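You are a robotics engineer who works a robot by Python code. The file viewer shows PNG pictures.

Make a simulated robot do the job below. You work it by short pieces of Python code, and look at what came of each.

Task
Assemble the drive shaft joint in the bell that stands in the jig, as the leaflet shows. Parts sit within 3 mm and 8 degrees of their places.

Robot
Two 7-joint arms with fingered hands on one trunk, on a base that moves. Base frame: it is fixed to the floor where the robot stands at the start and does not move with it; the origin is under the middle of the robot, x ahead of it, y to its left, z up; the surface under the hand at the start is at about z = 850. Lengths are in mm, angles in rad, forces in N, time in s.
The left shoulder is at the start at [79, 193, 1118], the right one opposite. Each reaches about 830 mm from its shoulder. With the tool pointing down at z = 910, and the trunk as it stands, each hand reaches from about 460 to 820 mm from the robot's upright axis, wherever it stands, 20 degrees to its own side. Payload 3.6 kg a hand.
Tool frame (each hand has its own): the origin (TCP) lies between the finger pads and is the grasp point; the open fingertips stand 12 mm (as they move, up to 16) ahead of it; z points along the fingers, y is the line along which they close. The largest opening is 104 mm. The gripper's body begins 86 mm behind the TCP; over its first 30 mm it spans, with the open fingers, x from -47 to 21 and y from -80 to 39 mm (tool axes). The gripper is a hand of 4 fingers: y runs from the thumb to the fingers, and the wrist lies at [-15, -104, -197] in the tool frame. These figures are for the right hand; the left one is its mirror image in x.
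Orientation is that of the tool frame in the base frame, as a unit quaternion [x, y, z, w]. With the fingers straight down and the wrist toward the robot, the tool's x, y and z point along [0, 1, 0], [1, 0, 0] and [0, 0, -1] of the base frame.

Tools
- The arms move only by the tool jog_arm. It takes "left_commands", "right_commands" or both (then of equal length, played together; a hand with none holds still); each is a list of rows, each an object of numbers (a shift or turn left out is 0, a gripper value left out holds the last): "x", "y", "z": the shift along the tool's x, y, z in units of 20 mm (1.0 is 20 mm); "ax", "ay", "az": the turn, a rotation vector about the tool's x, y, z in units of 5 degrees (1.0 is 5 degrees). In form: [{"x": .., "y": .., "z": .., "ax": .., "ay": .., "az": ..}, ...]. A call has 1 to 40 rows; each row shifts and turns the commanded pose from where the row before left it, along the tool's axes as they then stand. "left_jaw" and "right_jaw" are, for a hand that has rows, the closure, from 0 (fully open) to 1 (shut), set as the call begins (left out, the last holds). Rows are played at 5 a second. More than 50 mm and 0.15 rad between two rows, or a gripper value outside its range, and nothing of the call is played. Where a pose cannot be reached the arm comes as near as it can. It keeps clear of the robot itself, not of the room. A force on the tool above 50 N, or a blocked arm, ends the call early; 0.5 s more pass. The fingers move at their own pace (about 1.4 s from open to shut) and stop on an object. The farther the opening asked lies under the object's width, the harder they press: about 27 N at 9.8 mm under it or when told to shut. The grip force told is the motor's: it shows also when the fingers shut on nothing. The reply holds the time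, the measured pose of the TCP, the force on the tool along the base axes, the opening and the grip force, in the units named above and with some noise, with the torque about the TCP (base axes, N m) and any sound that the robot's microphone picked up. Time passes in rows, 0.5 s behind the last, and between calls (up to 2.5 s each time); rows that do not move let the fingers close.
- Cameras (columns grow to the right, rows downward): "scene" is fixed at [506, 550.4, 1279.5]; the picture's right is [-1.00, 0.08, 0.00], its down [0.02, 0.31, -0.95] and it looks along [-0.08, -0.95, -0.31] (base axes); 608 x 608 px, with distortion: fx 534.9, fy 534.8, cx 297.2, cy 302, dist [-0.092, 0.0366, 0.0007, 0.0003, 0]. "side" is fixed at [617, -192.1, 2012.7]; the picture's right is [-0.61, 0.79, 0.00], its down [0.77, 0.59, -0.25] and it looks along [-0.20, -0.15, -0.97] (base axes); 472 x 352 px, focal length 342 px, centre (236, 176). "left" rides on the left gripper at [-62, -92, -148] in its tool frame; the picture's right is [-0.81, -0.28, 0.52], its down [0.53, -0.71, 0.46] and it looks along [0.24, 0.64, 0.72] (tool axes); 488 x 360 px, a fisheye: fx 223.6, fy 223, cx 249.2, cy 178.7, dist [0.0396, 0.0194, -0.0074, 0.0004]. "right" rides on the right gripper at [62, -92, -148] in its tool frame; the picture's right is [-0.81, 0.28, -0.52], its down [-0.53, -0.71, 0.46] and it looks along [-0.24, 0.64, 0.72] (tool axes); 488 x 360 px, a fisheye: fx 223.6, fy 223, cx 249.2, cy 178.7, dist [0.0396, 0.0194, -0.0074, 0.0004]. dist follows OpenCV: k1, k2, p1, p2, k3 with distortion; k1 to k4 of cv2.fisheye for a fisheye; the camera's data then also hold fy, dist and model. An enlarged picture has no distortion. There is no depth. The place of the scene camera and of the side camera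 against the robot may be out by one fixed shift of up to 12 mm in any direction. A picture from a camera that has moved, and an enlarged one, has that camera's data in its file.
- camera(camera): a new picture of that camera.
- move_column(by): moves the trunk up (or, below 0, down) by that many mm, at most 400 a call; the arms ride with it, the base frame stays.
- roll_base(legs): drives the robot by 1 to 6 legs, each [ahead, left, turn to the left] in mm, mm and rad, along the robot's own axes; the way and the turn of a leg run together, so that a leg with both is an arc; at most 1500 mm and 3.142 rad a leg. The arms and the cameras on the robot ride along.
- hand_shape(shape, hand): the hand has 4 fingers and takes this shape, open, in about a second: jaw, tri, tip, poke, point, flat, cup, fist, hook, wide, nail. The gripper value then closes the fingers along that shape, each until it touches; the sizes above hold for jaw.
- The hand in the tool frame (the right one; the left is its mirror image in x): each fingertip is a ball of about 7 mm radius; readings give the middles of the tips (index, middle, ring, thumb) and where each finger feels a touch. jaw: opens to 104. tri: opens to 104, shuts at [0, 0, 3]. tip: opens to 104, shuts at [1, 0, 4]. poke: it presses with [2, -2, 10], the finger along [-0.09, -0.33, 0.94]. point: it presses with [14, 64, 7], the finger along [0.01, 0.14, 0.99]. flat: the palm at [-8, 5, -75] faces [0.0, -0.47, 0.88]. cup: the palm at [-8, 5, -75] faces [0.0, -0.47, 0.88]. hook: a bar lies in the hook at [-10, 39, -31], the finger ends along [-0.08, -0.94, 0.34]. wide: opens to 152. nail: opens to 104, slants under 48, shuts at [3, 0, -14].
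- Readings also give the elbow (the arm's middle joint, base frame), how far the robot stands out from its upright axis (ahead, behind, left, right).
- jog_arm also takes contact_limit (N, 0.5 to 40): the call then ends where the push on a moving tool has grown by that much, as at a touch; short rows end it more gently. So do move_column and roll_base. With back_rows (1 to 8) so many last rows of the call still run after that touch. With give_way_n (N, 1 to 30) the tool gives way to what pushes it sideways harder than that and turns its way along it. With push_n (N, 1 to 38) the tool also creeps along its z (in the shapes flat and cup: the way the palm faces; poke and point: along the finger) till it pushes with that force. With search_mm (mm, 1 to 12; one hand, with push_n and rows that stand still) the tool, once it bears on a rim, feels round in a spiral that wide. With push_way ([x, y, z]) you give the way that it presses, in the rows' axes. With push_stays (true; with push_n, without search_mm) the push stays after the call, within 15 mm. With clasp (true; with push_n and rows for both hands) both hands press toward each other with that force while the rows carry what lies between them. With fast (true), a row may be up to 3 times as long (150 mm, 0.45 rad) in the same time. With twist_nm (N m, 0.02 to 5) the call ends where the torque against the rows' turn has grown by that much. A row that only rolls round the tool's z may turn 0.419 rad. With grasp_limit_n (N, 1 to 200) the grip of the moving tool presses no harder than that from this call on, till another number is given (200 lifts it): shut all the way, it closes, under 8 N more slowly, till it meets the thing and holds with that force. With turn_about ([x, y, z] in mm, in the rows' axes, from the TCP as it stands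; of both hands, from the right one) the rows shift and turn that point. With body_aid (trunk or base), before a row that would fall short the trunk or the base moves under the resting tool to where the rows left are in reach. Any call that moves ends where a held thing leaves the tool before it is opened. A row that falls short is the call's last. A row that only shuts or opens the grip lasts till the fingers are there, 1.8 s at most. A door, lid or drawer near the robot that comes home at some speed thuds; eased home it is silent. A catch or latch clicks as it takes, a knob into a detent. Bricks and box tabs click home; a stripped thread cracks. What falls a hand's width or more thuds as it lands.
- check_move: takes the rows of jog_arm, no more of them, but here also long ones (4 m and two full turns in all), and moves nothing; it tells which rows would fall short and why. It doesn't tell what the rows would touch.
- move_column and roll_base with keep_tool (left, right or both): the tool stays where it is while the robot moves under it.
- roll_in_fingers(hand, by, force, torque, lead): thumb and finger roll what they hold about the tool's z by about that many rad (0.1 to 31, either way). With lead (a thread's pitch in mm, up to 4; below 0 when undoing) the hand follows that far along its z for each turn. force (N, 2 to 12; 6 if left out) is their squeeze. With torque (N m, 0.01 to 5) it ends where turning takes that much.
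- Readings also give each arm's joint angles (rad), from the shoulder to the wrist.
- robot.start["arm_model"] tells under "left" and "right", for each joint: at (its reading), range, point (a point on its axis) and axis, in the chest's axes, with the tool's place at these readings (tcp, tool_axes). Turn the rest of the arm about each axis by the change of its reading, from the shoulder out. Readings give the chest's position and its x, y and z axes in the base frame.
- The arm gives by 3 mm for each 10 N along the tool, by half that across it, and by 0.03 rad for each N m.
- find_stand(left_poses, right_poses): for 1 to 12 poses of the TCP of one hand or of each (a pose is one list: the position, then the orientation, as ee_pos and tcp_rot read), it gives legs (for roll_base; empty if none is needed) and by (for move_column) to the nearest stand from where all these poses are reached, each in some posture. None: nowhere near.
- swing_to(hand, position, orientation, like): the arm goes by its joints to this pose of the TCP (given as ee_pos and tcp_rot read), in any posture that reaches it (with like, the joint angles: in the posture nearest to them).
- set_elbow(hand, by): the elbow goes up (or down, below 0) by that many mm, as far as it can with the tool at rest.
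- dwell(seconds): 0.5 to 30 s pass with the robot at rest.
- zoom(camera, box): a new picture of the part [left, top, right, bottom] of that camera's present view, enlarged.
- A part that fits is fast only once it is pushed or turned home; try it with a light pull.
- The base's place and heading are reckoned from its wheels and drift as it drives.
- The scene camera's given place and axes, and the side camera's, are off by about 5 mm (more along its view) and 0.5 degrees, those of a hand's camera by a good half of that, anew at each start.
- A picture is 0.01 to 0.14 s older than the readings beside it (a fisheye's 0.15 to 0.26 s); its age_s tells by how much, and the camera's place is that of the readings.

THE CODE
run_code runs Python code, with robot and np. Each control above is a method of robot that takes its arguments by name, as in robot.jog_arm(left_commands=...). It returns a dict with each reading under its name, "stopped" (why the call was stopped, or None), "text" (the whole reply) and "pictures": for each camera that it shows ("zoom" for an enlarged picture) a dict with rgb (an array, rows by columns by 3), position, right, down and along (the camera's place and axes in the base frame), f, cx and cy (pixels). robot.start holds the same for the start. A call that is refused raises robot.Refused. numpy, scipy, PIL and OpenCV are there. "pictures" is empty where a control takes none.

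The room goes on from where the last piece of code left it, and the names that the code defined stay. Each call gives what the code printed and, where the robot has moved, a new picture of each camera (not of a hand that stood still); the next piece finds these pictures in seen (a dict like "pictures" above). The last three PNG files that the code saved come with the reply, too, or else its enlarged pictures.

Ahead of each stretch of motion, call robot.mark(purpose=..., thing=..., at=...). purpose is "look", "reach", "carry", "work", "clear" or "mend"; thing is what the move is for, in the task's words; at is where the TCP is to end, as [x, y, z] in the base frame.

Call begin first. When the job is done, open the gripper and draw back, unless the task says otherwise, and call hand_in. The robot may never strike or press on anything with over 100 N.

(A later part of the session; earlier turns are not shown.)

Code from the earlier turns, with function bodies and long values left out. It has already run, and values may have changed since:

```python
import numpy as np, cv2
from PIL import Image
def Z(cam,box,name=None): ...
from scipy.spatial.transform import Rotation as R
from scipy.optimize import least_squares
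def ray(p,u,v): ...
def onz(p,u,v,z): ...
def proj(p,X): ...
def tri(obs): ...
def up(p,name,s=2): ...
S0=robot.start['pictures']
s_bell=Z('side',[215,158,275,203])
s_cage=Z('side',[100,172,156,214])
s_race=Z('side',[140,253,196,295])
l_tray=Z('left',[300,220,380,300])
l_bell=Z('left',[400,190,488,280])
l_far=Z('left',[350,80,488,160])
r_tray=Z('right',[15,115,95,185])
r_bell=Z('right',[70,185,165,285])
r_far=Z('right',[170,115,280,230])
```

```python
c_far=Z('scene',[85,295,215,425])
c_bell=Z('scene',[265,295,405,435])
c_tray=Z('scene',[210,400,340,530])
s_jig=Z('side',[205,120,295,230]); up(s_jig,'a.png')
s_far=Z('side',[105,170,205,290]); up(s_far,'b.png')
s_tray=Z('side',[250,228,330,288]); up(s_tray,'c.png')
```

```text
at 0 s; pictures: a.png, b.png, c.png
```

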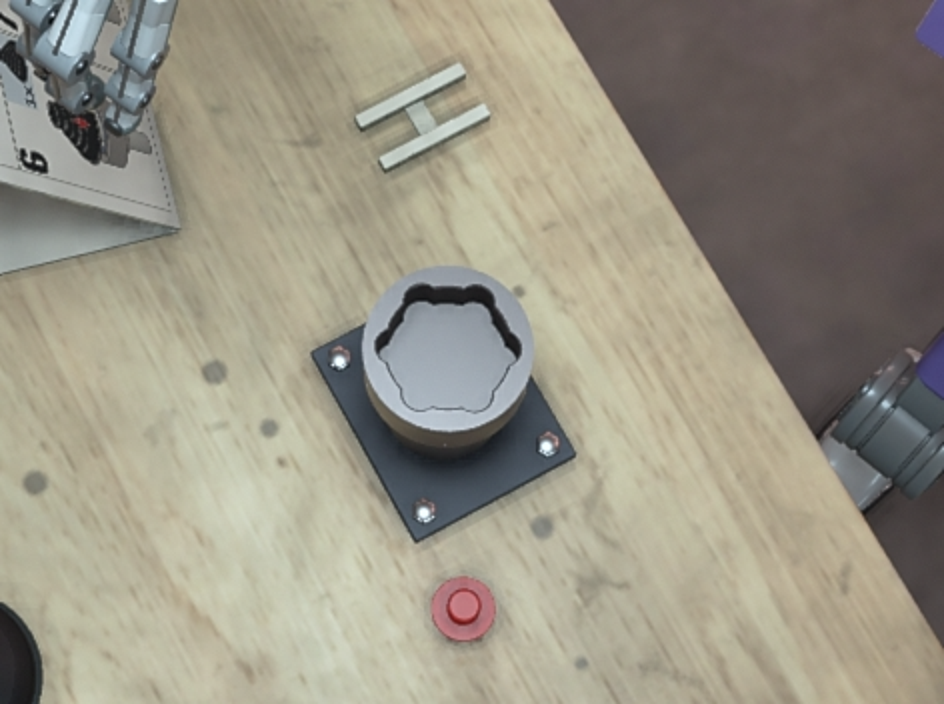

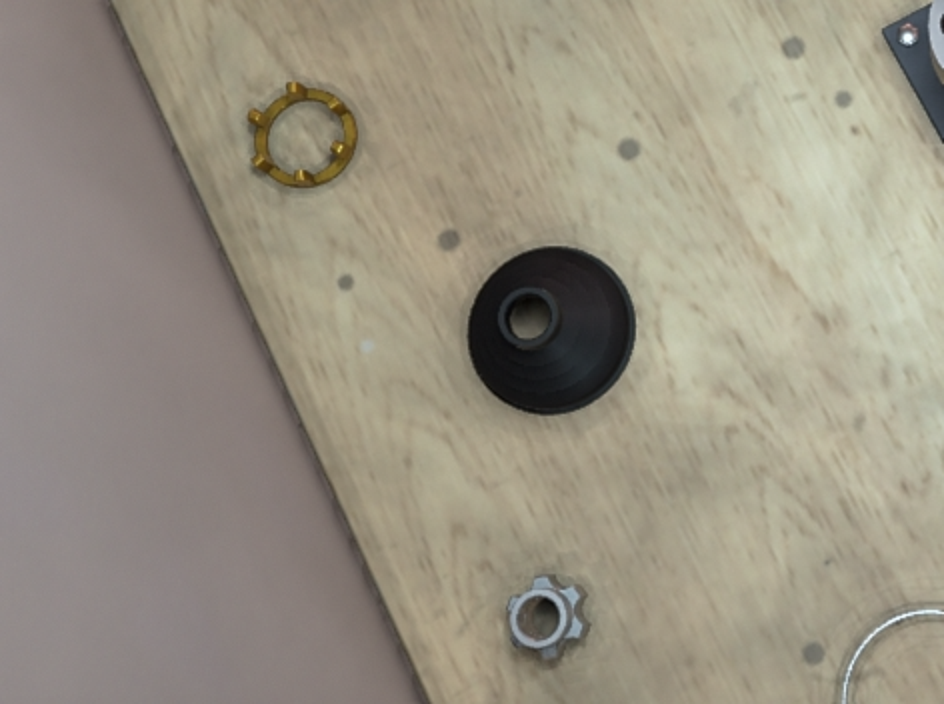

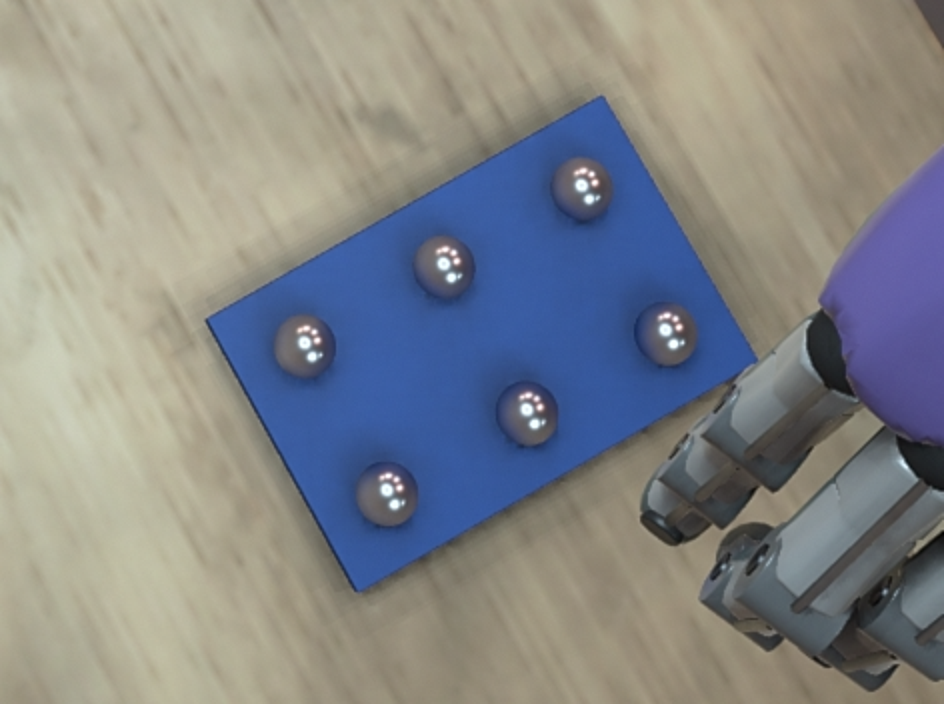

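```python
def o2(p,u,v): return (p,u/2-0.25,v/2-0.25)
def o1(p,u,v): return (p,u,v)
for p in (c_far,c_bell,c_tray): p['cam']='scene'
for p in (s_jig,s_far,s_tray,s_bell,s_cage,s_race): p['cam']='side'
for p in (l_tray,l_bell,l_far): p['cam']='left'
for p in (r_tray,r_bell,r_far): p['cam']='right'
L={
'bA1':[o1(c_tray,193,198),o2(s_tray,305,346),o2(l_tray,479,244),o2(r_tray,759,505)],
'bA2':[o1(c_tray,331,226),o2(s_tray,444,267),o2(l_tray,510,446),o2(r_tray,595,545)],
'bA3':[o1(c_tray,475,255),o2(s_tray,582,189),o2(l_tray,544,667),o2(r_tray,405,591)],
'bB1':[o1(c_tray,128,280),o2(s_tray,387,494),o2(l_tray,283,253),o2(r_tray,688,411)],
'bB2':[o1(c_tray,273,312),o2(s_tray,527,414),o2(l_tray,303,447),o2(r_tray,519,444)],
'bB3':[o1(c_tray,424,344),o2(s_tray,666,334),o2(l_tray,326,657),o2(r_tray,324,482)],
'tA1':[o1(c_tray,161,171),o2(s_tray,206,320),o2(l_tray,556,162),o2(r_tray,857,538)],
'tA3':[o1(c_tray,558,250),o2(s_tray,604,96),o2(l_tray,663,777),o2(r_tray,360,672)],
'tB1':[o1(c_tray,36,323),o2(s_tray,358,592),o2(l_tray,205,184),o2(r_tray,727,371)],
'tB3':[o1(c_tray,472,422),o2(l_tray,255,750),o2(r_tray,202,466)],
'j11':[o1(c_bell,155,360),o2(s_bell,434,655),o2(l_bell,315,356)],
'j01':[o1(c_bell,336,388),o2(s_bell,736,491),o2(l_bell,417,576),o2(r_bell,272,447)],
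'j00':[o1(c_bell,393,293),o2(l_bell,880,591),o2(r_bell,484,726)],
'j10':[o2(s_bell,225,280),o2(r_bell,751,535)],
'k1':[o1(c_bell,251,447),o2(s_jig,541,527),o2(l_bell,239,506),o2(r_bell,301,305)],
'k2':[o1(c_bell,107,291),o2(s_jig,269,428),o2(l_bell,546,213),o2(r_bell,866,405)],
'k3':[o1(c_bell,116,252),o2(s_jig,214,372),o2(l_bell,702,167)],
'k4':[o1(c_bell,455,339),o2(s_bell,665,117),o2(l_bell,862,703),o2(r_bell,333,785)],
'k5':[o1(c_bell,145,531),o2(s_jig,581,663),o2(r_bell,226,83)],
'k6':[o2(s_far,629,149),o2(l_far,610,675),o2(r_far,278,875)],
'k7':[o2(s_far,449,239),o2(l_far,511,526),o2(r_far,517,700)],
'k8':[o2(s_far,346,282),o2(l_far,476,456),o2(r_far,632,632),o1(c_far,384,189)],
'k9':[o2(s_far,367,346),o2(l_far,394,476),o2(r_far,577,549),o1(c_far,327,217)],
'k10':[o2(s_far,813,653),o1(c_far,239,551),o2(r_tray,954,164)],
'race':[o1(c_far,109,302),o2(s_race,444,375),o2(l_far,90,563),o2(r_far,260,143)],
'boot':[o1(c_far,453,134),o2(s_far,528,318),o2(l_far,390,526),o2(r_far,404,482)],
'plug':[o1(c_bell,89,388),o2(s_jig,464,605),o2(l_bell,125,343),o2(r_bell,481,125)],
}
for k,o in L.items(): print(k,*tri(o))
CAMS=['scene','side','left','right']
def corr(p,c):
    # c: 6 params in the camera's own axes (shift mm, rotvec)
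    A=np.stack([p['right'],p['down'],p['along']],1)
    U,_,Vt=np.linalg.svd(A); A=U@Vt
    A2=A@R.from_rotvec(c[3:]).as_matrix()
    q=dict(p); q['position']=np.array(p['position'])+A@c[:3]; q['right'],q['down'],q['along']=A2.T
    return q
def BA(L):
    names=list(L); X0=np.array([tri(L[k])[0] for k in names])
    def res(x):
        C={c:x[6*i:6*i+6] for i,c in enumerate(CAMS)}; zt=x[24]; X=x[25:].reshape(-1,3); r=[]
        cache={}
        for k,P in zip(names,X):
            for p,u,v in L[k]:
                if id(p) not in cache: cache[id(p)]=corr(p,C[p['cam']])
                o,d=ray(cache[id(p)],u,v); w=P-o
                e=np.cross(d,w); r+=list(e/0.35)
            if k[0]=='k': r.append((P[2]-zt)/0.1)
        for c in CAMS:
            st,sr=(8,0.008) if c in('scene','side') else (2,0.004)
            r+=list(C[c][:3]/st)+list(C[c][3:]/sr)
        return np.array(r)
    s=least_squares(res,np.r_[np.zeros(24),850,X0.ravel()],x_scale=np.r_[np.tile([1,1,1,.002,.002,.002],4),1,np.ones(X0.size)])
    C={c:s.x[6*i:6*i+6] for i,c in enumerate(CAMS)}
    return C,s.x[24],dict(zip(names,s.x[25:].reshape(-1,3))),s
CC,ZT,P,s=BA(L)
print('cost',s.cost,len(s.fun),ZT)
for c in CAMS: print(c,CC[c][:3],np.degrees(CC[c][3:]))
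for k in P: print(k,P[k],tri([(corr(p,CC[p['cam']]),u,v) for p,u,v in L[k]])[1])
```

```text
bA1 [ 523.31 -101.64  866.03] [4.8, 4.8, 6.3, 2.1]
bA2 [482.27 -83.33 865.78] [4.9, 4.8, 6.4, 2.3]
bA3 [441.25 -64.98 865.59] [5.1, 4.8, 6.7, 2.5]
bB1 [541.72 -60.52 866.14] [4.7, 4.7, 6.0, 2.1]
bB2 [500.65 -42.03 865.77] [4.8, 4.6, 6.1, 2.3]
bB3 [459.62 -23.8  865.71] [5.0, 4.8, 6.4, 2.5]
tA1 [ 533.71 -127.28  859.77] [4.7, 4.6, 6.4, 1.8]
tA3 [415.62 -74.46 859.29] [5.4, 5.2, 7.1, 2.6]
tB1 [567.38 -51.01 859.89] [4.5, 4.7, 6.1, 1.8]
tB3 [450.91   3.15 858.18] [6.1, 5.7, 1.4]
j11 [ 436.26 -303.74  862.47] [4.8, 4.5, 8.5]
j01 [ 367.53 -271.95  863.61] [5.9, 5.4, 7.9, 2.5]
j00 [ 330.06 -358.74  862.54] [7.1, 6.4, 0.8]
j10 [ 396.41 -389.74  881.73] [0.4, 0.4]
k1 [ 404.1  -248.6   851.96] [5.8, 5.7, 7.7, 2.8]
k2 [ 450.2  -398.37  852.42] [5.8, 5.8, 8.1, 2.2]
k3 [ 442.96 -443.37  850.58] [5.2, 4.7, 9.2]
k4 [ 305.45 -337.18  851.07] [6.0, 5.9, 8.5, 2.8]
k5 [ 447.32 -188.95  851.17] [3.2, 3.6, 4.9]
k6 [ 550.43 -477.67  860.49] [5.4, 6.5, 1.7]
k7 [ 654.3  -525.88  860.29] [5.7, 6.6, 2.0]
k8 [ 709.94 -558.42  854.02] [6.0, 8.0, 1.1, 5.1]
k9 [ 730.19 -524.82  853.67] [5.7, 7.2, 0.9, 4.4]
k10 [ 675.01 -142.04  924.6 ] [79.8, 29.8, 70.6]
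race [ 778.19 -344.04  892.91] [3.8, 4.5, 5.4, 1.1]
boot [ 658.58 -446.18  921.89] [5.1, 4.8, 7.0, 1.1]
plug [ 465.7  -254.88  876.35] [4.8, 5.3, 6.9, 1.8]
cost 11300.72624682223 328 1300.4499225487602
scene [  66.58 -282.4   570.3 ] [ 3.59  0.99 -2.17]
side [110.31 -42.99 516.8 ] [ 3.2  -1.53 -0.25]
left [ 75.14 -31.9  -44.87] [-0.23  2.19 -0.86]
right [ -82.94 -109.51  -13.11] [ 0.14 -0.42  0.22]
bA1 [ 388.16 -204.7  1298.44] [0.1, 1.1, 0.0, 1.0]
bA2 [ 380.04 -201.13 1298.52] [0.1, 1.0, 0.1, 1.0]
bA3 [ 371.94 -197.56 1298.62] [0.1, 1.0, 0.1, 1.1]
bB1 [ 391.83 -196.48 1298.05] [0.1, 1.1, 0.1, 1.0]
bB2 [ 383.71 -192.87 1298.09] [0.1, 1.0, 0.1, 1.0]
bB3 [ 375.6  -189.33 1298.21] [0.1, 1.0, 0.1, 1.0]
tA1 [ 390.15 -209.83 1297.38] [0.1, 1.0, 0.1, 1.0]
tA3 [ 366.84 -199.54 1297.68] [0.2, 1.0, 0.2, 1.2]
tB1 [ 396.87 -194.58 1296.65] [0.2, 1.1, 0.2, 0.9]
tB3 [ 373.82 -184.42 1296.63] [0.3, 0.3, 0.6]
j11 [ 370.93 -243.64 1301.62] [0.1, 0.2, 0.2]
j01 [ 357.34 -238.52 1300.98] [0.6, 0.8, 0.5, 1.2]
j00 [ 349.75 -255.78 1302.45] [0.7, 0.9, 1.0]
j10 [ 363.34 -261.74 1300.57] [0.6, 0.6]
k1 [ 364.51 -233.65 1300.28] [0.4, 0.7, 0.4, 1.1]
k2 [ 373.36 -262.81 1300.4 ] [0.4, 0.5, 0.3, 0.6]
k3 [ 372.18 -271.   1300.47] [0.3, 0.4, 0.1]
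k4 [ 345.32 -251.08 1300.43] [0.8, 0.5, 0.6, 1.3]
k5 [ 373.44 -222.13 1300.19] [0.2, 1.0, 1.0]
k6 [ 392.74 -278.48 1300.4 ] [0.4, 0.5, 0.5]
k7 [ 413.04 -287.77 1300.38] [0.5, 0.9, 0.9]
k8 [ 423.9  -293.67 1300.35] [0.9, 0.6, 1.6, 0.7]
k9 [ 427.77 -286.98 1300.3 ] [0.8, 0.6, 1.5, 0.7]
k10 [ 420.37 -212.39 1301.3 ] [14.2, 5.6, 12.7]
race [ 438.57 -252.34 1304.01] [0.4, 1.3, 0.6, 0.9]
boot [ 414.81 -272.33 1311.34] [0.8, 1.2, 0.5, 1.5]
plug [ 376.68 -235.08 1302.28] [0.5, 0.9, 0.4, 1.2]
at 0 s; pictures: none, as the robot has not moved
```

```python
L.pop('k10')
def BA(L):
    names=list(L); X0=np.array([tri(L[k])[0] for k in names])
    def res(x):
        C={c:x[6*i:6*i+6] for i,c in enumerate(CAMS)}; zt=x[24]; X=x[25:].reshape(-1,3); r=[]
        cache={}
        for k,P in zip(names,X):
            for p,u,v in L[k]:
                if id(p) not in cache: cache[id(p)]=corr(p,C[p['cam']])
                o,d=ray(cache[id(p)],u,v); w=P-o
                e=np.cross(d,w)/np.linalg.norm(w); r+=list(e/0.0005)
            if k[0]=='k': r.append((P[2]-zt)/0.1)
        for c in CAMS:
            st,sr=(8,0.008) if c in('scene','side') else (2,0.004)
            r+=list(C[c][:3]/st)+list(C[c][3:]/sr)
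        return np.array(r)
    s=least_squares(res,np.r_[np.zeros(24),850,X0.ravel()],x_scale=np.r_[np.tile([1,1,1,.002,.002,.002],4),1,np.ones(X0.size)])
    C={c:s.x[6*i:6*i+6] for i,c in enumerate(CAMS)}
    return C,s.x[24],dict(zip(names,s.x[25:].reshape(-1,3))),s
CC,ZT,P,s=BA(L)
print('cost',s.cost,len(s.fun),ZT)
for c in CAMS: print(c,CC[c][:3],np.degrees(CC[c][3:]))
for k in P: print(k,P[k],tri([(corr(p,CC[p['cam']]),u,v) for p,u,v in L[k]])[1])
```

```text
cost 27.495641314809316 318 849.3255122002073
scene [-5.5   3.59  4.49] [ 0.15 -0.21  0.  ]
side [1.33 2.95 0.39] [-0.33 -0.2  -0.06]
left [-0.81  1.07 -1.79] [-0.09  0.05  0.27]
right [ 0.51 -0.13  1.63] [ 0.04  0.02 -0.04]
bA1 [527.66 -99.96 863.03] [0.1, 0.1, 0.1, 0.0]
bA2 [486.41 -81.63 863.08] [0.2, 0.0, 0.2, 0.1]
bA3 [445.26 -63.35 863.24] [0.1, 0.0, 0.2, 0.1]
bB1 [546.07 -58.59 863.29] [0.1, 0.1, 0.0, 0.2]
bB2 [504.78 -40.08 863.21] [0.0, 0.2, 0.3, 0.1]
bB3 [463.64 -21.96 863.45] [0.1, 0.1, 0.1, 0.1]
tA1 [ 538.1  -125.69  856.6 ] [0.2, 0.2, 0.1, 0.2]
tA3 [419.73 -73.01 856.98] [0.1, 0.5, 0.2, 0.5]
tB1 [571.82 -49.04 857.05] [0.1, 0.1, 0.3, 0.2]
tB3 [453.28   3.74 857.06] [0.2, 0.3, 0.1]
j11 [ 441.16 -301.86  861.21] [0.2, 0.2, 0.1]
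j01 [ 371.48 -271.02  861.27] [0.1, 0.2, 0.1, 0.3]
j00 [ 332.3  -359.27  861.04] [0.2, 0.4, 0.2]
j10 [ 402.06 -390.12  859.5 ] [0.1, 0.1]
k1 [ 408.2  -247.5   849.33] [0.2, 0.5, 0.0, 0.4]
k2 [ 454.45 -398.05  849.33] [0.1, 0.1, 0.3, 0.2]
k3 [ 447.97 -441.59  849.32] [0.3, 0.2, 0.3]
k4 [ 309.49 -336.44  849.32] [0.1, 0.3, 0.2, 0.2]
k5 [ 453.91 -187.57  849.32] [0.1, 0.3, 0.2]
k6 [ 555.16 -479.81  849.32] [0.1, 0.1, 0.2]
k7 [ 660.55 -528.62  849.33] [0.3, 0.2, 0.1]
k8 [ 715.85 -559.6   849.33] [0.2, 0.5, 0.1, 0.2]
k9 [ 735.96 -525.72  849.32] [0.2, 0.3, 0.3, 0.4]
race [ 783.98 -343.76  888.85] [0.1, 0.5, 0.6, 0.3]
boot [ 663.96 -446.66  917.92] [0.5, 0.3, 0.7, 0.1]
plug [ 469.89 -253.79  872.74] [0.6, 0.4, 1.0, 0.3]
at 0 s; pictures: none, as the robot has not moved
```

```python
def ZC(cam,box,name=None,s=None):
    p=Z(cam,box); p['cam']=cam
    q=corr(p,CC[cam]); q['raw']=p
    if name: up(q,name,s or (2 if cam!='scene' else 1))
    return q
def ZA(cam,X,half,name=None,s=None,ref=None):
    # zoom about a 3D point; half in source pixels
    p=ref if ref is not None else (S0[cam] if cam in('scene','side') else robot.camera(camera=cam)['pictures'][cam])
    u,v=proj(corr(p,CC[cam]),X)[0]
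    H,W=p['rgb'].shape[:2]
    hw=half*(W/H if cam=='side' else 1)
    u=min(max(u,hw),W-hw); v=min(max(v,half),H-half)
    return ZC(cam,[int(round(u-hw)),int(round(v-half)),int(round(u+hw)),int(round(v+half))],name,s)
c_cage=ZC('scene',[168,295,218,345],'a.png')
c_race=ZC('scene',[84,346,134,396],'b.png')
c_boot=ZC('scene',[148,308,218,378],'c.png')
```

```text
at 0 s; pictures: a.png, b.png, c.png
```

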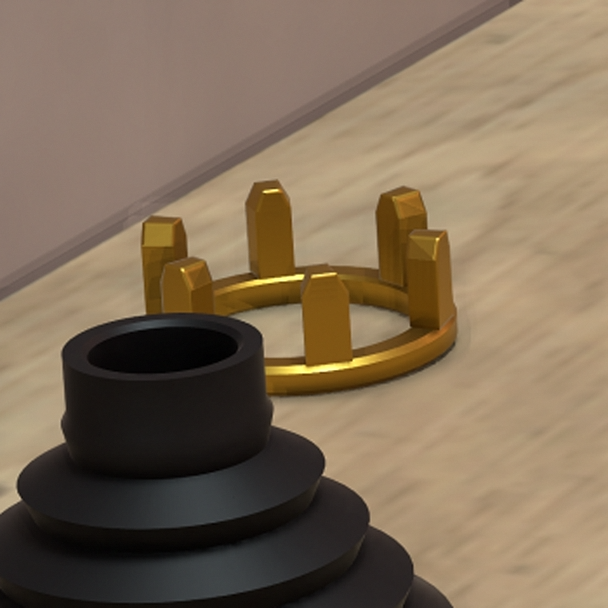

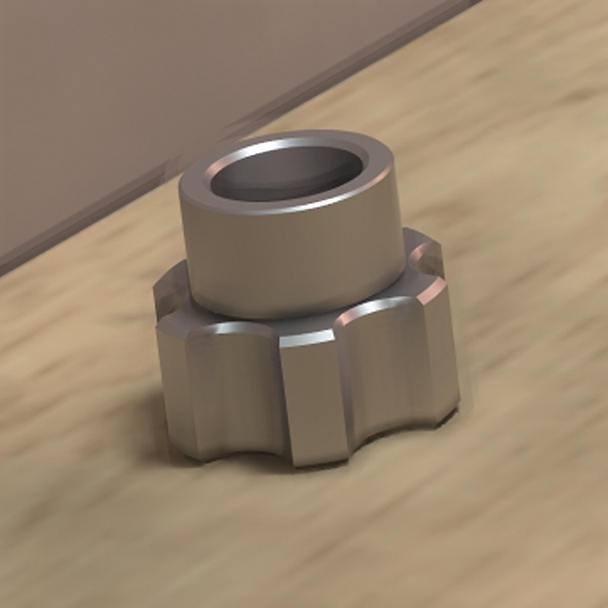

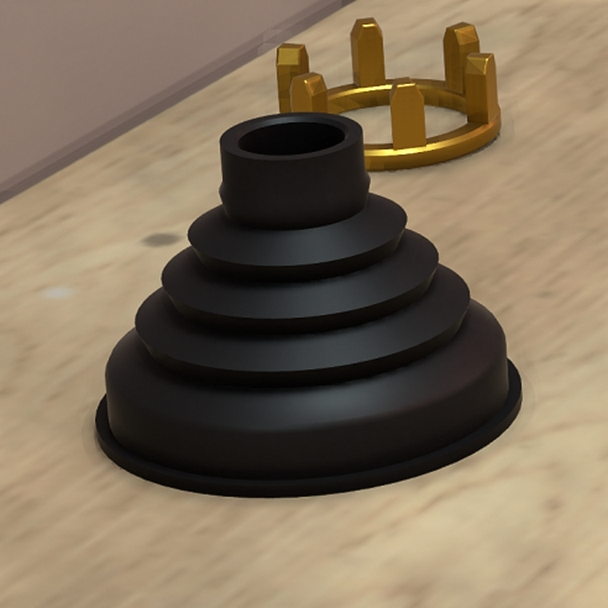

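```python
c_plug=ZC('scene',[261,367,311,417],'a.png')
c_ring=ZC('scene',[223,264,273,314],'b.png')
c_band=ZC('scene',[98,394,180,476],'c.png')
```

```text
at 0 s; pictures: a.png, b.png, c.png
```

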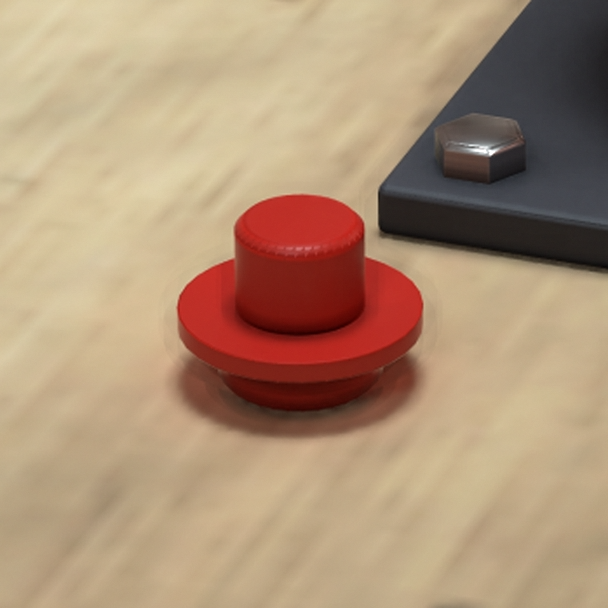

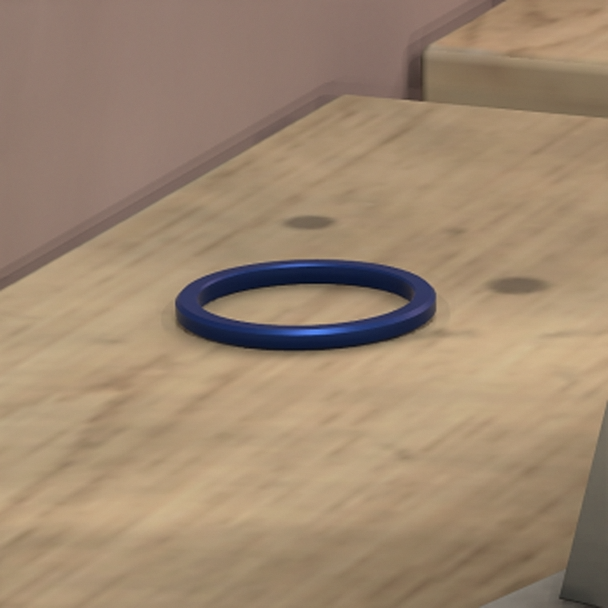

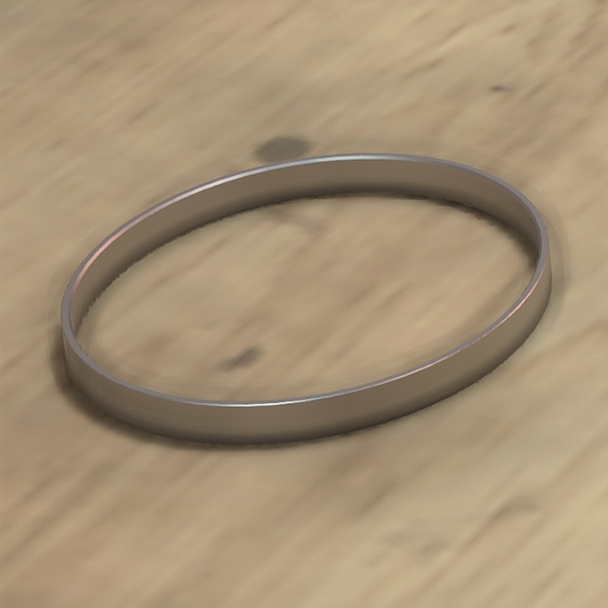

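```python
s_ring=ZC('side',[68,102,124,144],'a.png')
s_band=ZC('side',[203,267,263,312],'b.png')
s_boot=ZC('side',[140,205,196,247],'c.png')
```

```text
at 0 s; pictures: a.png, b.png, c.png
```

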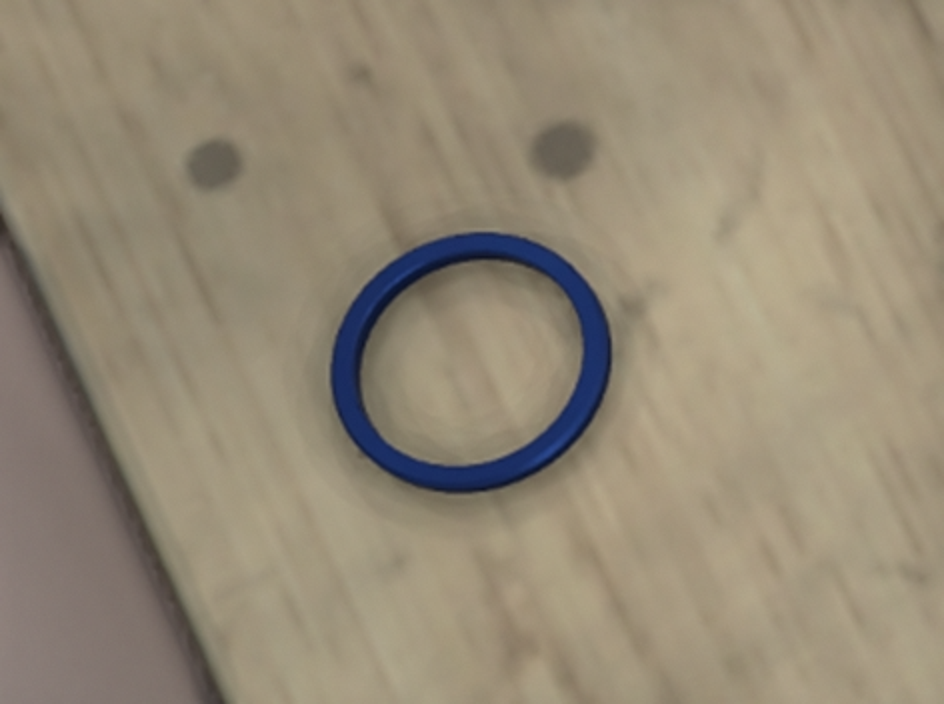

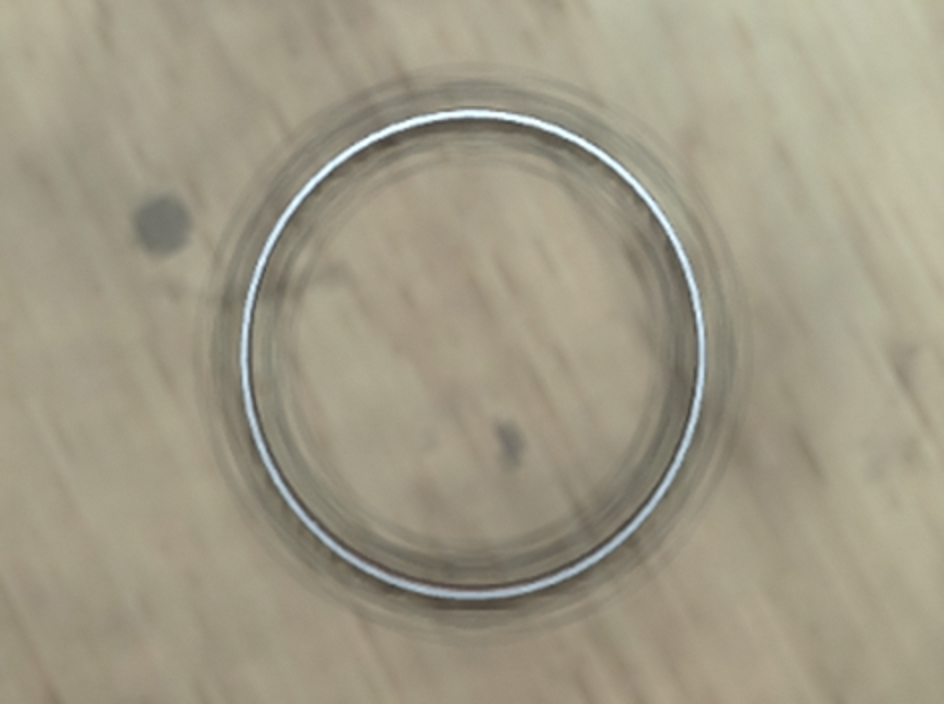

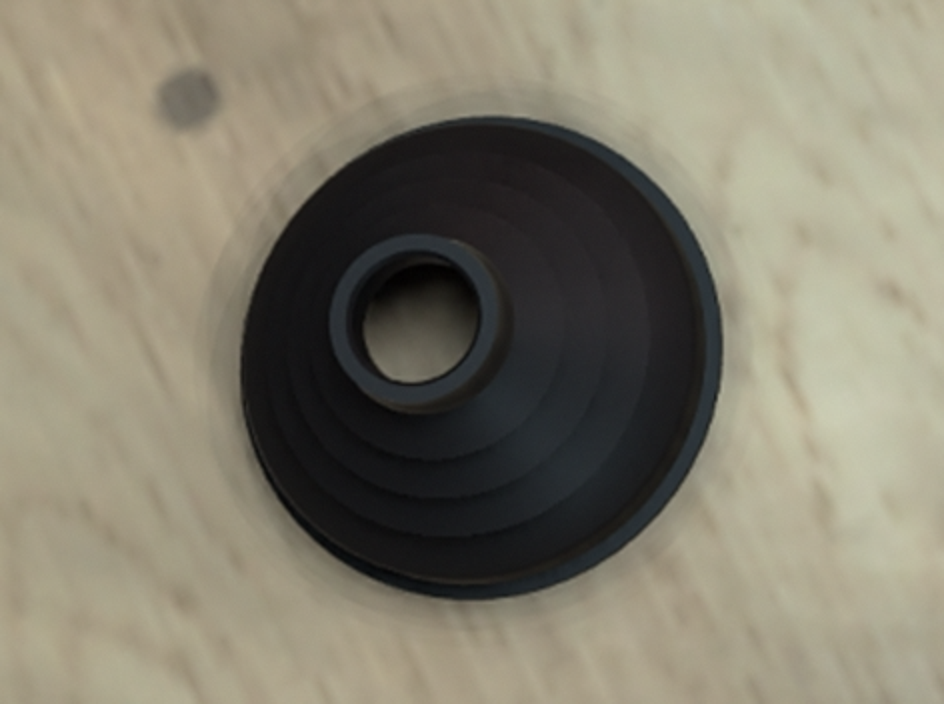

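```python
def C_(p): return p if 'raw' in p else corr(p,CC[p['cam']])
def fitc(obs,z=None,r=None,c=None,z0=870):
    rs=[ray(C_(p),u,v) for p,u,v in obs]
    O=np.array([a for a,b in rs]);D=np.array([b for a,b in rs])
    def pts(zz): return (O+D*((zz-O[:,2])/D[:,2])[:,None])[:,:2]
    Q=pts(z if z is not None else z0); c0=Q.mean(0); r0=np.linalg.norm(Q-c0,axis=1).mean()
    def un(x): return (x[:2] if c is None else np.array(c)),(x[2] if z is None else z),(x[3] if r is None else r)
    def res(x):
        cc,zz,rr=un(x); return np.r_[np.linalg.norm(pts(zz)-cc,axis=1)-rr,1e-4*(x-x0)]
    x0=np.r_[c0,z if z is not None else z0,r0]
    s=least_squares(res,x0); cc,zz,rr=un(s.x)
    return np.r_[cc,zz,rr],round(float(np.sqrt(np.mean(s.fun[:-4]**2))),2)
def O2(p,l): return [o2(p,*a) for a in l]
def O1(p,l): return [o1(p,*a) for a in l]
bell_o=O2(s_bell,[(492,55),(282,255),(702,255),(492,459),(345,112),(640,402)])+O2(r_bell,[(296,430),(736,365),(555,221),(478,581)])+O1(c_bell,[(178,71),(386,75),(282,40),(282,106)])+O2(l_bell,[(506,330),(690,224),(880,556)])
print('bell outer',fitc(bell_o,z0=960))
B,_=fitc(bell_o,z0=960)
zb=B[2]
lob=[(407,101),(583,106),(671,258),(579,407),(400,405),(313,250)]
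cusp=[(456,108),(533,109),(607,151),(643,216),(641,300),(604,364),(527,404),(452,402),(377,357),(341,293),(342,211),(381,147)]
def pol(X,c): d=X[:2]-c[:2]; return round(float(np.hypot(*d)),1),round(float(np.degrees(np.arctan2(d[1],d[0]))),1)
print([pol(onz(C_(s_bell),u/2-.25,v/2-.25,zb),B) for u,v in lob])
cs=[pol(onz(C_(s_bell),u/2-.25,v/2-.25,zb),B) for u,v in cusp]; print(cs)
print('land angle',np.degrees(np.angle(np.mean([np.exp(6j*np.radians(a)) for r,a in cs])))/6)
# floor of bell
for (a,b) in [((456,108),(456,151)),((533,109),(529,153)),((607,151),(598,194)),((381,147),(383,191))]:
    X=onz(C_(s_bell),a[0]/2-.25,a[1]/2-.25,zb); 
    o,d=ray(C_(s_bell),b[0]/2-.25,b[1]/2-.25); t=np.dot(X[:2]-o[:2],d[:2])/np.dot(d[:2],d[:2]); print('floor',o+t*d)
print('bell bottom',fitc(O1(c_bell,[(282,197),(230,191),(335,191)]),c=B[:2],r=B[3],z0=920))
print('cage out',fitc(O2(s_cage,[(596,352),(440,504),(304,378),(470,219),(560,448)]),z=852.5))
print('cage in',fitc(O2(s_cage,[(559,340),(342,375),(460,254),(500,456),(385,457)]),z=852.5))
tips=[(o2(s_cage,416,212),o1(c_cage,402,189)),(o2(s_cage,298,294),o1(c_cage,268,185)),(o2(s_cage,310,424),o1(c_cage,162,219)),(o2(s_cage,437,465),o1(c_cage,186,260)),(o2(s_cage,539,383),o1(c_cage,321,269)),(o2(s_cage,529,259),o1(c_cage,430,231))]
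T=np.array([tri([(C_(p),u,v) for p,u,v in t])[0] for t in tips]); print(T,T.mean(0),[pol(t,T.mean(0)) for t in T])
print('race top',fitc(O2(s_race,[(363,380),(525,368),(450,290),(438,460)])+O1(c_race,[(179,187),(394,157),(300,130),(270,211)]),z0=889))
print('race bore',fitc(O2(s_race,[(382,380),(506,370),(448,309),(440,439)]),z=888))
print('ring out',fitc(O2(s_ring,[(331,378),(609,345),(485,232),(462,488)])+O1(c_ring,[(175,302),(437,296),(305,260),(305,333)]),z0=855))
print('ring in',fitc(O1(c_ring,[(199,300),(413,296),(305,266),(305,325)]),z=855))
print('band',fitc(O2(s_band,[(244,355),(702,355),(472,113),(474,594)])+O1(c_band,[(65,318),(546,248),(360,157),(240,404)]),z0=858))
print('boot top',fitc(O2(s_boot,[(329,320),(497,312),(418,234),(408,400)])+O1(c_boot,[(220,143),(363,128),(295,113),(285,161)]),z0=918))
print('boot bore',fitc(O1(c_boot,[(238,141),(346,130),(295,121),(287,155)]),z=918))
print('boot flange',fitc(O2(s_boot,[(241,375),(722,340),(490,115),(470,600)]),z=851.5))
print('plug flange',fitc(O1(c_plug,[(178,305),(423,303),(300,363)])+O2(r_bell,[(415,145),(548,140),(483,91),(480,192)]),z0=860))
print('plug knob',fitc(O1(c_plug,[(234,229),(364,227),(300,257)])+O2(r_bell,[(447,130),(516,126)]),z0=872))
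```

```text
bell outer (array([ 387.14, -330.85,  973.78,   41.99]), 0.27)
[(36.4, -115.3), (36.6, -173.6), (36.2, 126.9), (35.6, 66.8), (35.6, 6.7), (35.6, -54.6)]
[(31.6, -130.2), (31.9, -158.5), (32.2, 170.3), (31.8, 142.7), (31.4, 110.7), (31.6, 82.8), (31.2, 50.6), (31.0, 22.8), (30.9, -10.1), (30.9, -38.2), (31.2, -70.0), (31.6, -98.6)]
land angle -23.74247177540482
floor [ 366.38 -354.51  941.82]
floor [ 357.29 -342.33  940.99]
floor [ 355.53 -325.7   940.57]
floor [ 382.08 -361.59  940.12]
bell bottom (array([ 387.14, -330.85,  936.18,   41.99]), 0.55)
cage out (array([ 666.18, -634.02,  852.5 ,   30.06]), 0.09)
cage in (array([ 666.47, -633.64,  852.5 ,   22.74]), 0.26)
[[ 646.71 -651.76  874.69]
 [ 673.77 -659.84  873.49]
 [ 691.88 -639.64  873.84]
 [ 683.2  -613.26  874.52]
 [ 657.87 -608.54  873.65]
 [ 639.56 -627.13  874.28]] [ 665.5  -633.36  874.08] [(26.3, -135.6), (27.7, -72.6), (27.1, -13.4), (26.8, 48.6), (26.0, 107.1), (26.7, 166.5)]
race top (array([ 784.34, -343.76,  889.14,   15.33]), 0.18)
race bore (array([ 784.6 , -343.96,  888.  ,   11.74]), 0.04)
ring out (array([ 540.32, -896.94,  854.85,   30.08]), 0.39)
ring in (array([ 539.76, -897.06,  855.  ,   24.54]), 0.16)
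band (array([ 691.52, -149.67,  857.76,   46.95]), 0.18)
boot top (array([ 663.51, -447.1 ,  916.91,   15.98]), 0.15)
boot bore (array([ 662.68, -443.3 ,  918.  ,   11.75]), 0.43)
boot flange (array([ 663.75, -446.51,  851.5 ,   48.56]), 0.08)
plug flange (array([ 470.07, -254.4 ,  860.1 ,   17.07]), 0.17)
plug knob (array([ 470.19, -254.17,  871.92,    8.81]), 0.11)
at 0 s; pictures: none, as the robot has not moved
```

```python
RC=np.array([784.4,-343.8])
print('race lobes',[ (onz(C_(s_race),u/2-.25,v/2-.25,872).round(1),pol(onz(C_(s_race),u/2-.25,v/2-.25,872),RC)) for u,v in [(451,257),(549,297),(567,409),(476,487),(366,333)]])
X=tri([(C_(s_race),476/2,487/2),(c_race,307,338)]);print(X)
X=tri([(C_(s_race),567/2,409/2),(c_race,435,285)]);print(X)
print('ball r', 30.5/2/s_tray['f']*np.linalg.norm(P['bA2']-s_tray['position'])*np.dot(s_tray['along'],(P['bA2']-s_tray['position'])/np.linalg.norm(P['bA2']-s_tray['position'])), 29/c_tray['f']*np.dot(c_tray['along'],P['bA2']-c_tray['position']))
lf=Z('scene',[256,190,358,292]); lf2=Z('scene',[300,190,402,292]); lf3=Z('scene',[285,245,387,347]); lf4=Z('scene',[300,225,402,327])
# leaflet corners in first zoom (f 2017.3,cx 197.9,cy 445.1)
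def n(u,v): return [(u-197.9)/2017.3,(v-445.1)/2017.3]
src=np.float32([n(40,96),n(402,29),n(569,408),n(271,586)])
Wd,Hd=1600,1100
Hm=cv2.getPerspectiveTransform(src,np.float32([[0,0],[Wd,0],[Wd,Hd],[0,Hd]]))
out=np.zeros((Hd,Wd,3),np.uint8)
for p in (lf3,lf4,lf2,lf):
    Ki=np.linalg.inv(np.array([[p['f'],0,p['cx']],[0,p['f'],p['cy']],[0,0,1]]))
    w=cv2.warpPerspective(p['rgb'],Hm@Ki,(Wd,Hd),flags=cv2.INTER_CUBIC); m=cv2.erode(cv2.warpPerspective(np.ones(p['rgb'].shape[:2],np.uint8),Hm@Ki,(Wd,Hd)),np.ones((9,9)))
    out[m>0]=w[m>0]
Image.fromarray(out).save('a.png')
```

```text
race lobes [(array([ 769.7, -359.1,  872. ]), (21.2, -133.9)), (array([ 763.9, -339.4,  872. ]), (21.0, 167.8)), (array([ 777.6, -323.3,  872. ]), (21.6, 108.5)), (array([ 799. , -327.9,  872. ]), (21.6, 47.4)), (array([ 790.3, -362.9,  872. ]), (20.0, -72.7))]
(array([ 790.16, -330.46,  867.51]), [9.8, 9.8])
(array([ 767.9 , -324.36,  878.22]), [9.0, 9.0])
ball r 8.533936462774667 8.697792186512638
at 0 s; pictures: a.png
```

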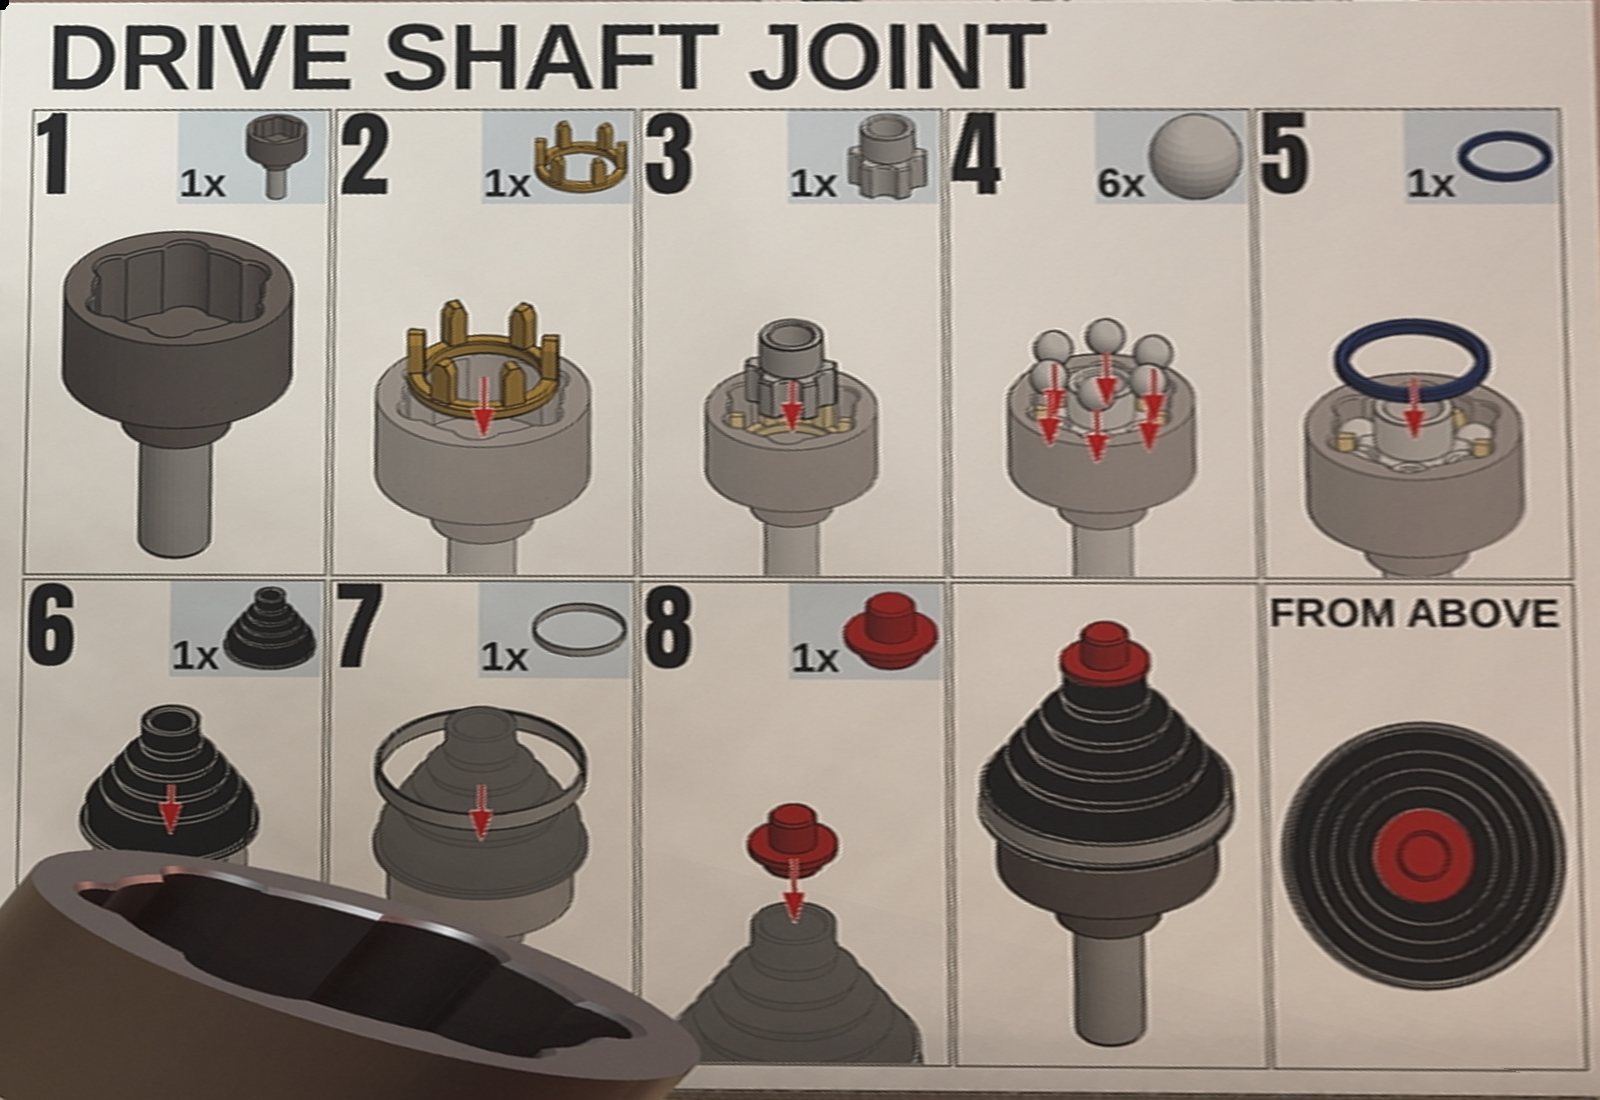

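```python
import json
print(robot.start['arm_model'])
sd=corr(S0['side'],CC['side']); sc=corr(S0['scene'],CC['scene'])
for n_,uv in dict(front1=(200,27),front2=(388,337),back1=(59,91),back2=(176,352)).items(): print(n_,onz(sd,*uv,849.3))
s_leaf=ZC('side',[100,5,240,175],'a.png')
print(tri([(sc,255.6,210.5),(sd,139,140)]),tri([(sc,351.6,192.7),(sd,120,16)]))
```

```text
{'left': {'at': [2.61834, 0.09582, -1.07093, 1.38143, 1.31057, -2.0101, 1.18944], 'range': [[-1.15192, 2.96706], [-0.40143, 2.56563], [-2.56563, 2.56563], [0.03491, 2.51327], [-2.86234, 2.86234], [-2.00713, 2.00713], [-3.00197, 3.00197]], 'point': [[20.0, 124.6, 0.0], [20.0, 192.6, 0.0], [66.6, 201.6, 80.7], [164.3, 197.0, 278.1], [155.5, 127.1, 344.3], [102.0, -37.4, 436.2], [153.2, -37.4, 416.1]], 'axis': [[0.0, -1.0, 0.0], [-0.8662, 0.0, 0.4997], [-0.4974, -0.0957, -0.8622], [0.7831, -0.4771, -0.3989], [0.2729, 0.84, -0.469], [-0.3385, -0.3725, -0.8641], [-0.9311, -0.0001, 0.3648]], 'slides': [False, False, False, False, False, False, False], 'tcp': [294.3, -52.4, 322.9], 'tool_axes': [[-0.0002, 1.0, -0.0003], [0.8517, 0.0003, 0.524], [0.524, -0.0001, -0.8517]]}, 'right': {'at': [0.75608, 1.8689, 0.57788, 1.56661, 1.84097, -1.68599, 0.1583], 'range': [[-1.15192, 2.96706], [-0.40143, 2.56563], [-2.56563, 2.56563], [0.03491, 2.51327], [-2.86234, 2.86234], [-2.00713, 2.00713], [-3.00197, 3.00197]], 'point': [[20.0, -124.6, 0.0], [20.0, -192.6, 0.0], [1.1, -282.1, 20.0], [-35.5, -486.2, 94.5], [-18.4, -499.6, 188.7], [30.7, -469.0, 375.8], [81.9, -469.0, 355.7]], 'axis': [[0.0, -1.0, 0.0], [-0.7276, 0.0, -0.686], [-0.2015, -0.9559, 0.2137], [-0.9467, 0.246, 0.2079], [0.2504, 0.1565, 0.9554], [0.0574, -0.9875, 0.1467], [0.9312, 0.0, -0.3645]], 'slides': [False, False, False, False, False, False, False], 'tcp':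 [223.0, -454.0, 262.6], 'tool_axes': [[0.0, 1.0, 0.0002], [0.8515, -0.0001, 0.5243], [0.5243, 0.0001, -0.8515]]}}
front1 [  -9.34 -855.37  849.3 ]
front2 [508.82 322.04 849.3 ]
back1 [  529.13 -1100.51   849.3 ]
back2 [ 946.55 -176.77  849.3 ]
(array([ 517.2 , -609.69, 1112.1 ]), [3.9, 3.9]) (array([ 251.07, -924.6 , 1114.02]), [1.7, 1.7])
at 0 s; pictures: a.png
```

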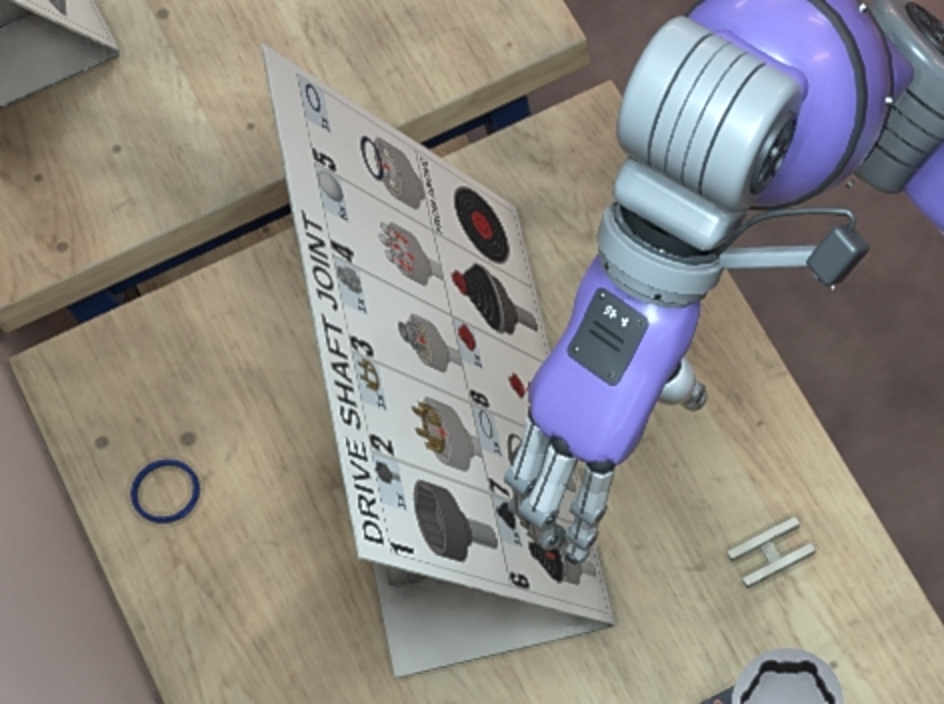

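```python
th=np.radians(-23.75); U=np.array([np.cos(th),np.sin(th),0]); V=np.array([-np.sin(th),np.cos(th),0]); EZ=np.array([0,0,1.])
def uv(X): X=np.r_[X,0][:3] if len(X)==2 else np.array(X); return np.array([X@U,X@V,X[2]])
def xy(u,v,z=0): return u*U+v*V+z*EZ
for n_,p in dict(bl=(612,624),back=(395,676),far=(519,205)).items(): X=onz(s_leaf,p[0]/2,p[1]/2,852); print(n_,X,uv(X))
for n_,p in dict(tl=(359,557),tr=(263,44)).items(): X=onz(s_leaf,p[0]/2,p[1]/2,1113); print(n_,X,uv(X))
def Rd(yaw):
    # tool down, tool y along heading yaw (deg)
    a=np.radians(yaw); y=np.array([np.cos(a),np.sin(a),0]); z=-EZ; return np.stack([np.cross(y,z),y,z],1)
def pose(p,Rm): return list(map(float,p))+list(map(float,R.from_matrix(Rm).as_quat()))
for nm,hand,pp in [('cage','right',[pose([666,-634,872],Rd(-73))]),('cage','left',[pose([666,-634,872],Rd(-73))]),('race','right',[pose([784,-344,880],Rd(-13))]),('race','left',[pose([784,-344,880],Rd(-40))]),('ring','right',[pose([540,-897,856],Rd(-55))]),('bell','right',[pose([387,-331,975],Rd(-24))]),('bell','left',[pose([387,-331,975],Rd(-60))])]:
    r=robot.find_stand(**{hand+'_poses':pp}); print(nm,hand,r['text'])
ZC('side',[290,60,472,250],'a.png'); ZC('scene',[370,200,608,608],'b.png'); 
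ZC('left',[300,270,488,360],'c.png');
```

```text
bl [ 396.97 -508.43  852.  ] [ 568.12 -305.49  852.  ]
back [ 545.52 -625.99  852.  ] [ 751.44 -353.27  852.  ]
far [ 131.44 -833.5   852.  ] [ 456.   -709.98  852.  ]
tl [ 513.75 -601.77 1113.  ] [ 712.6 -343.9 1113. ]
tr [ 252.31 -927.36 1113.  ] [ 604.43 -747.21 1113.  ]
cage right legs: [[150.0, -75.0, 0.0]]
by: 0.0
cage left legs: [[75.0, -375.0, 0.0], [0.0, 0.0, -0.524]]
by: -100.0
race right legs: [[150.0, 0.0, 0.0]]
by: 0.0
race left legs: [[150.0, -225.0, 0.0], [0.0, 0.0, -0.262]]
by: 0.0
ring right legs: [[150.0, -225.0, 0.0]]
by: 0.0
bell right legs: []
by: -100.0
bell left legs: [[0.0, -75.0, 0.0]]
by: 0.0
at 0 s; pictures: scene, side, a.png, b.png, c.png
```

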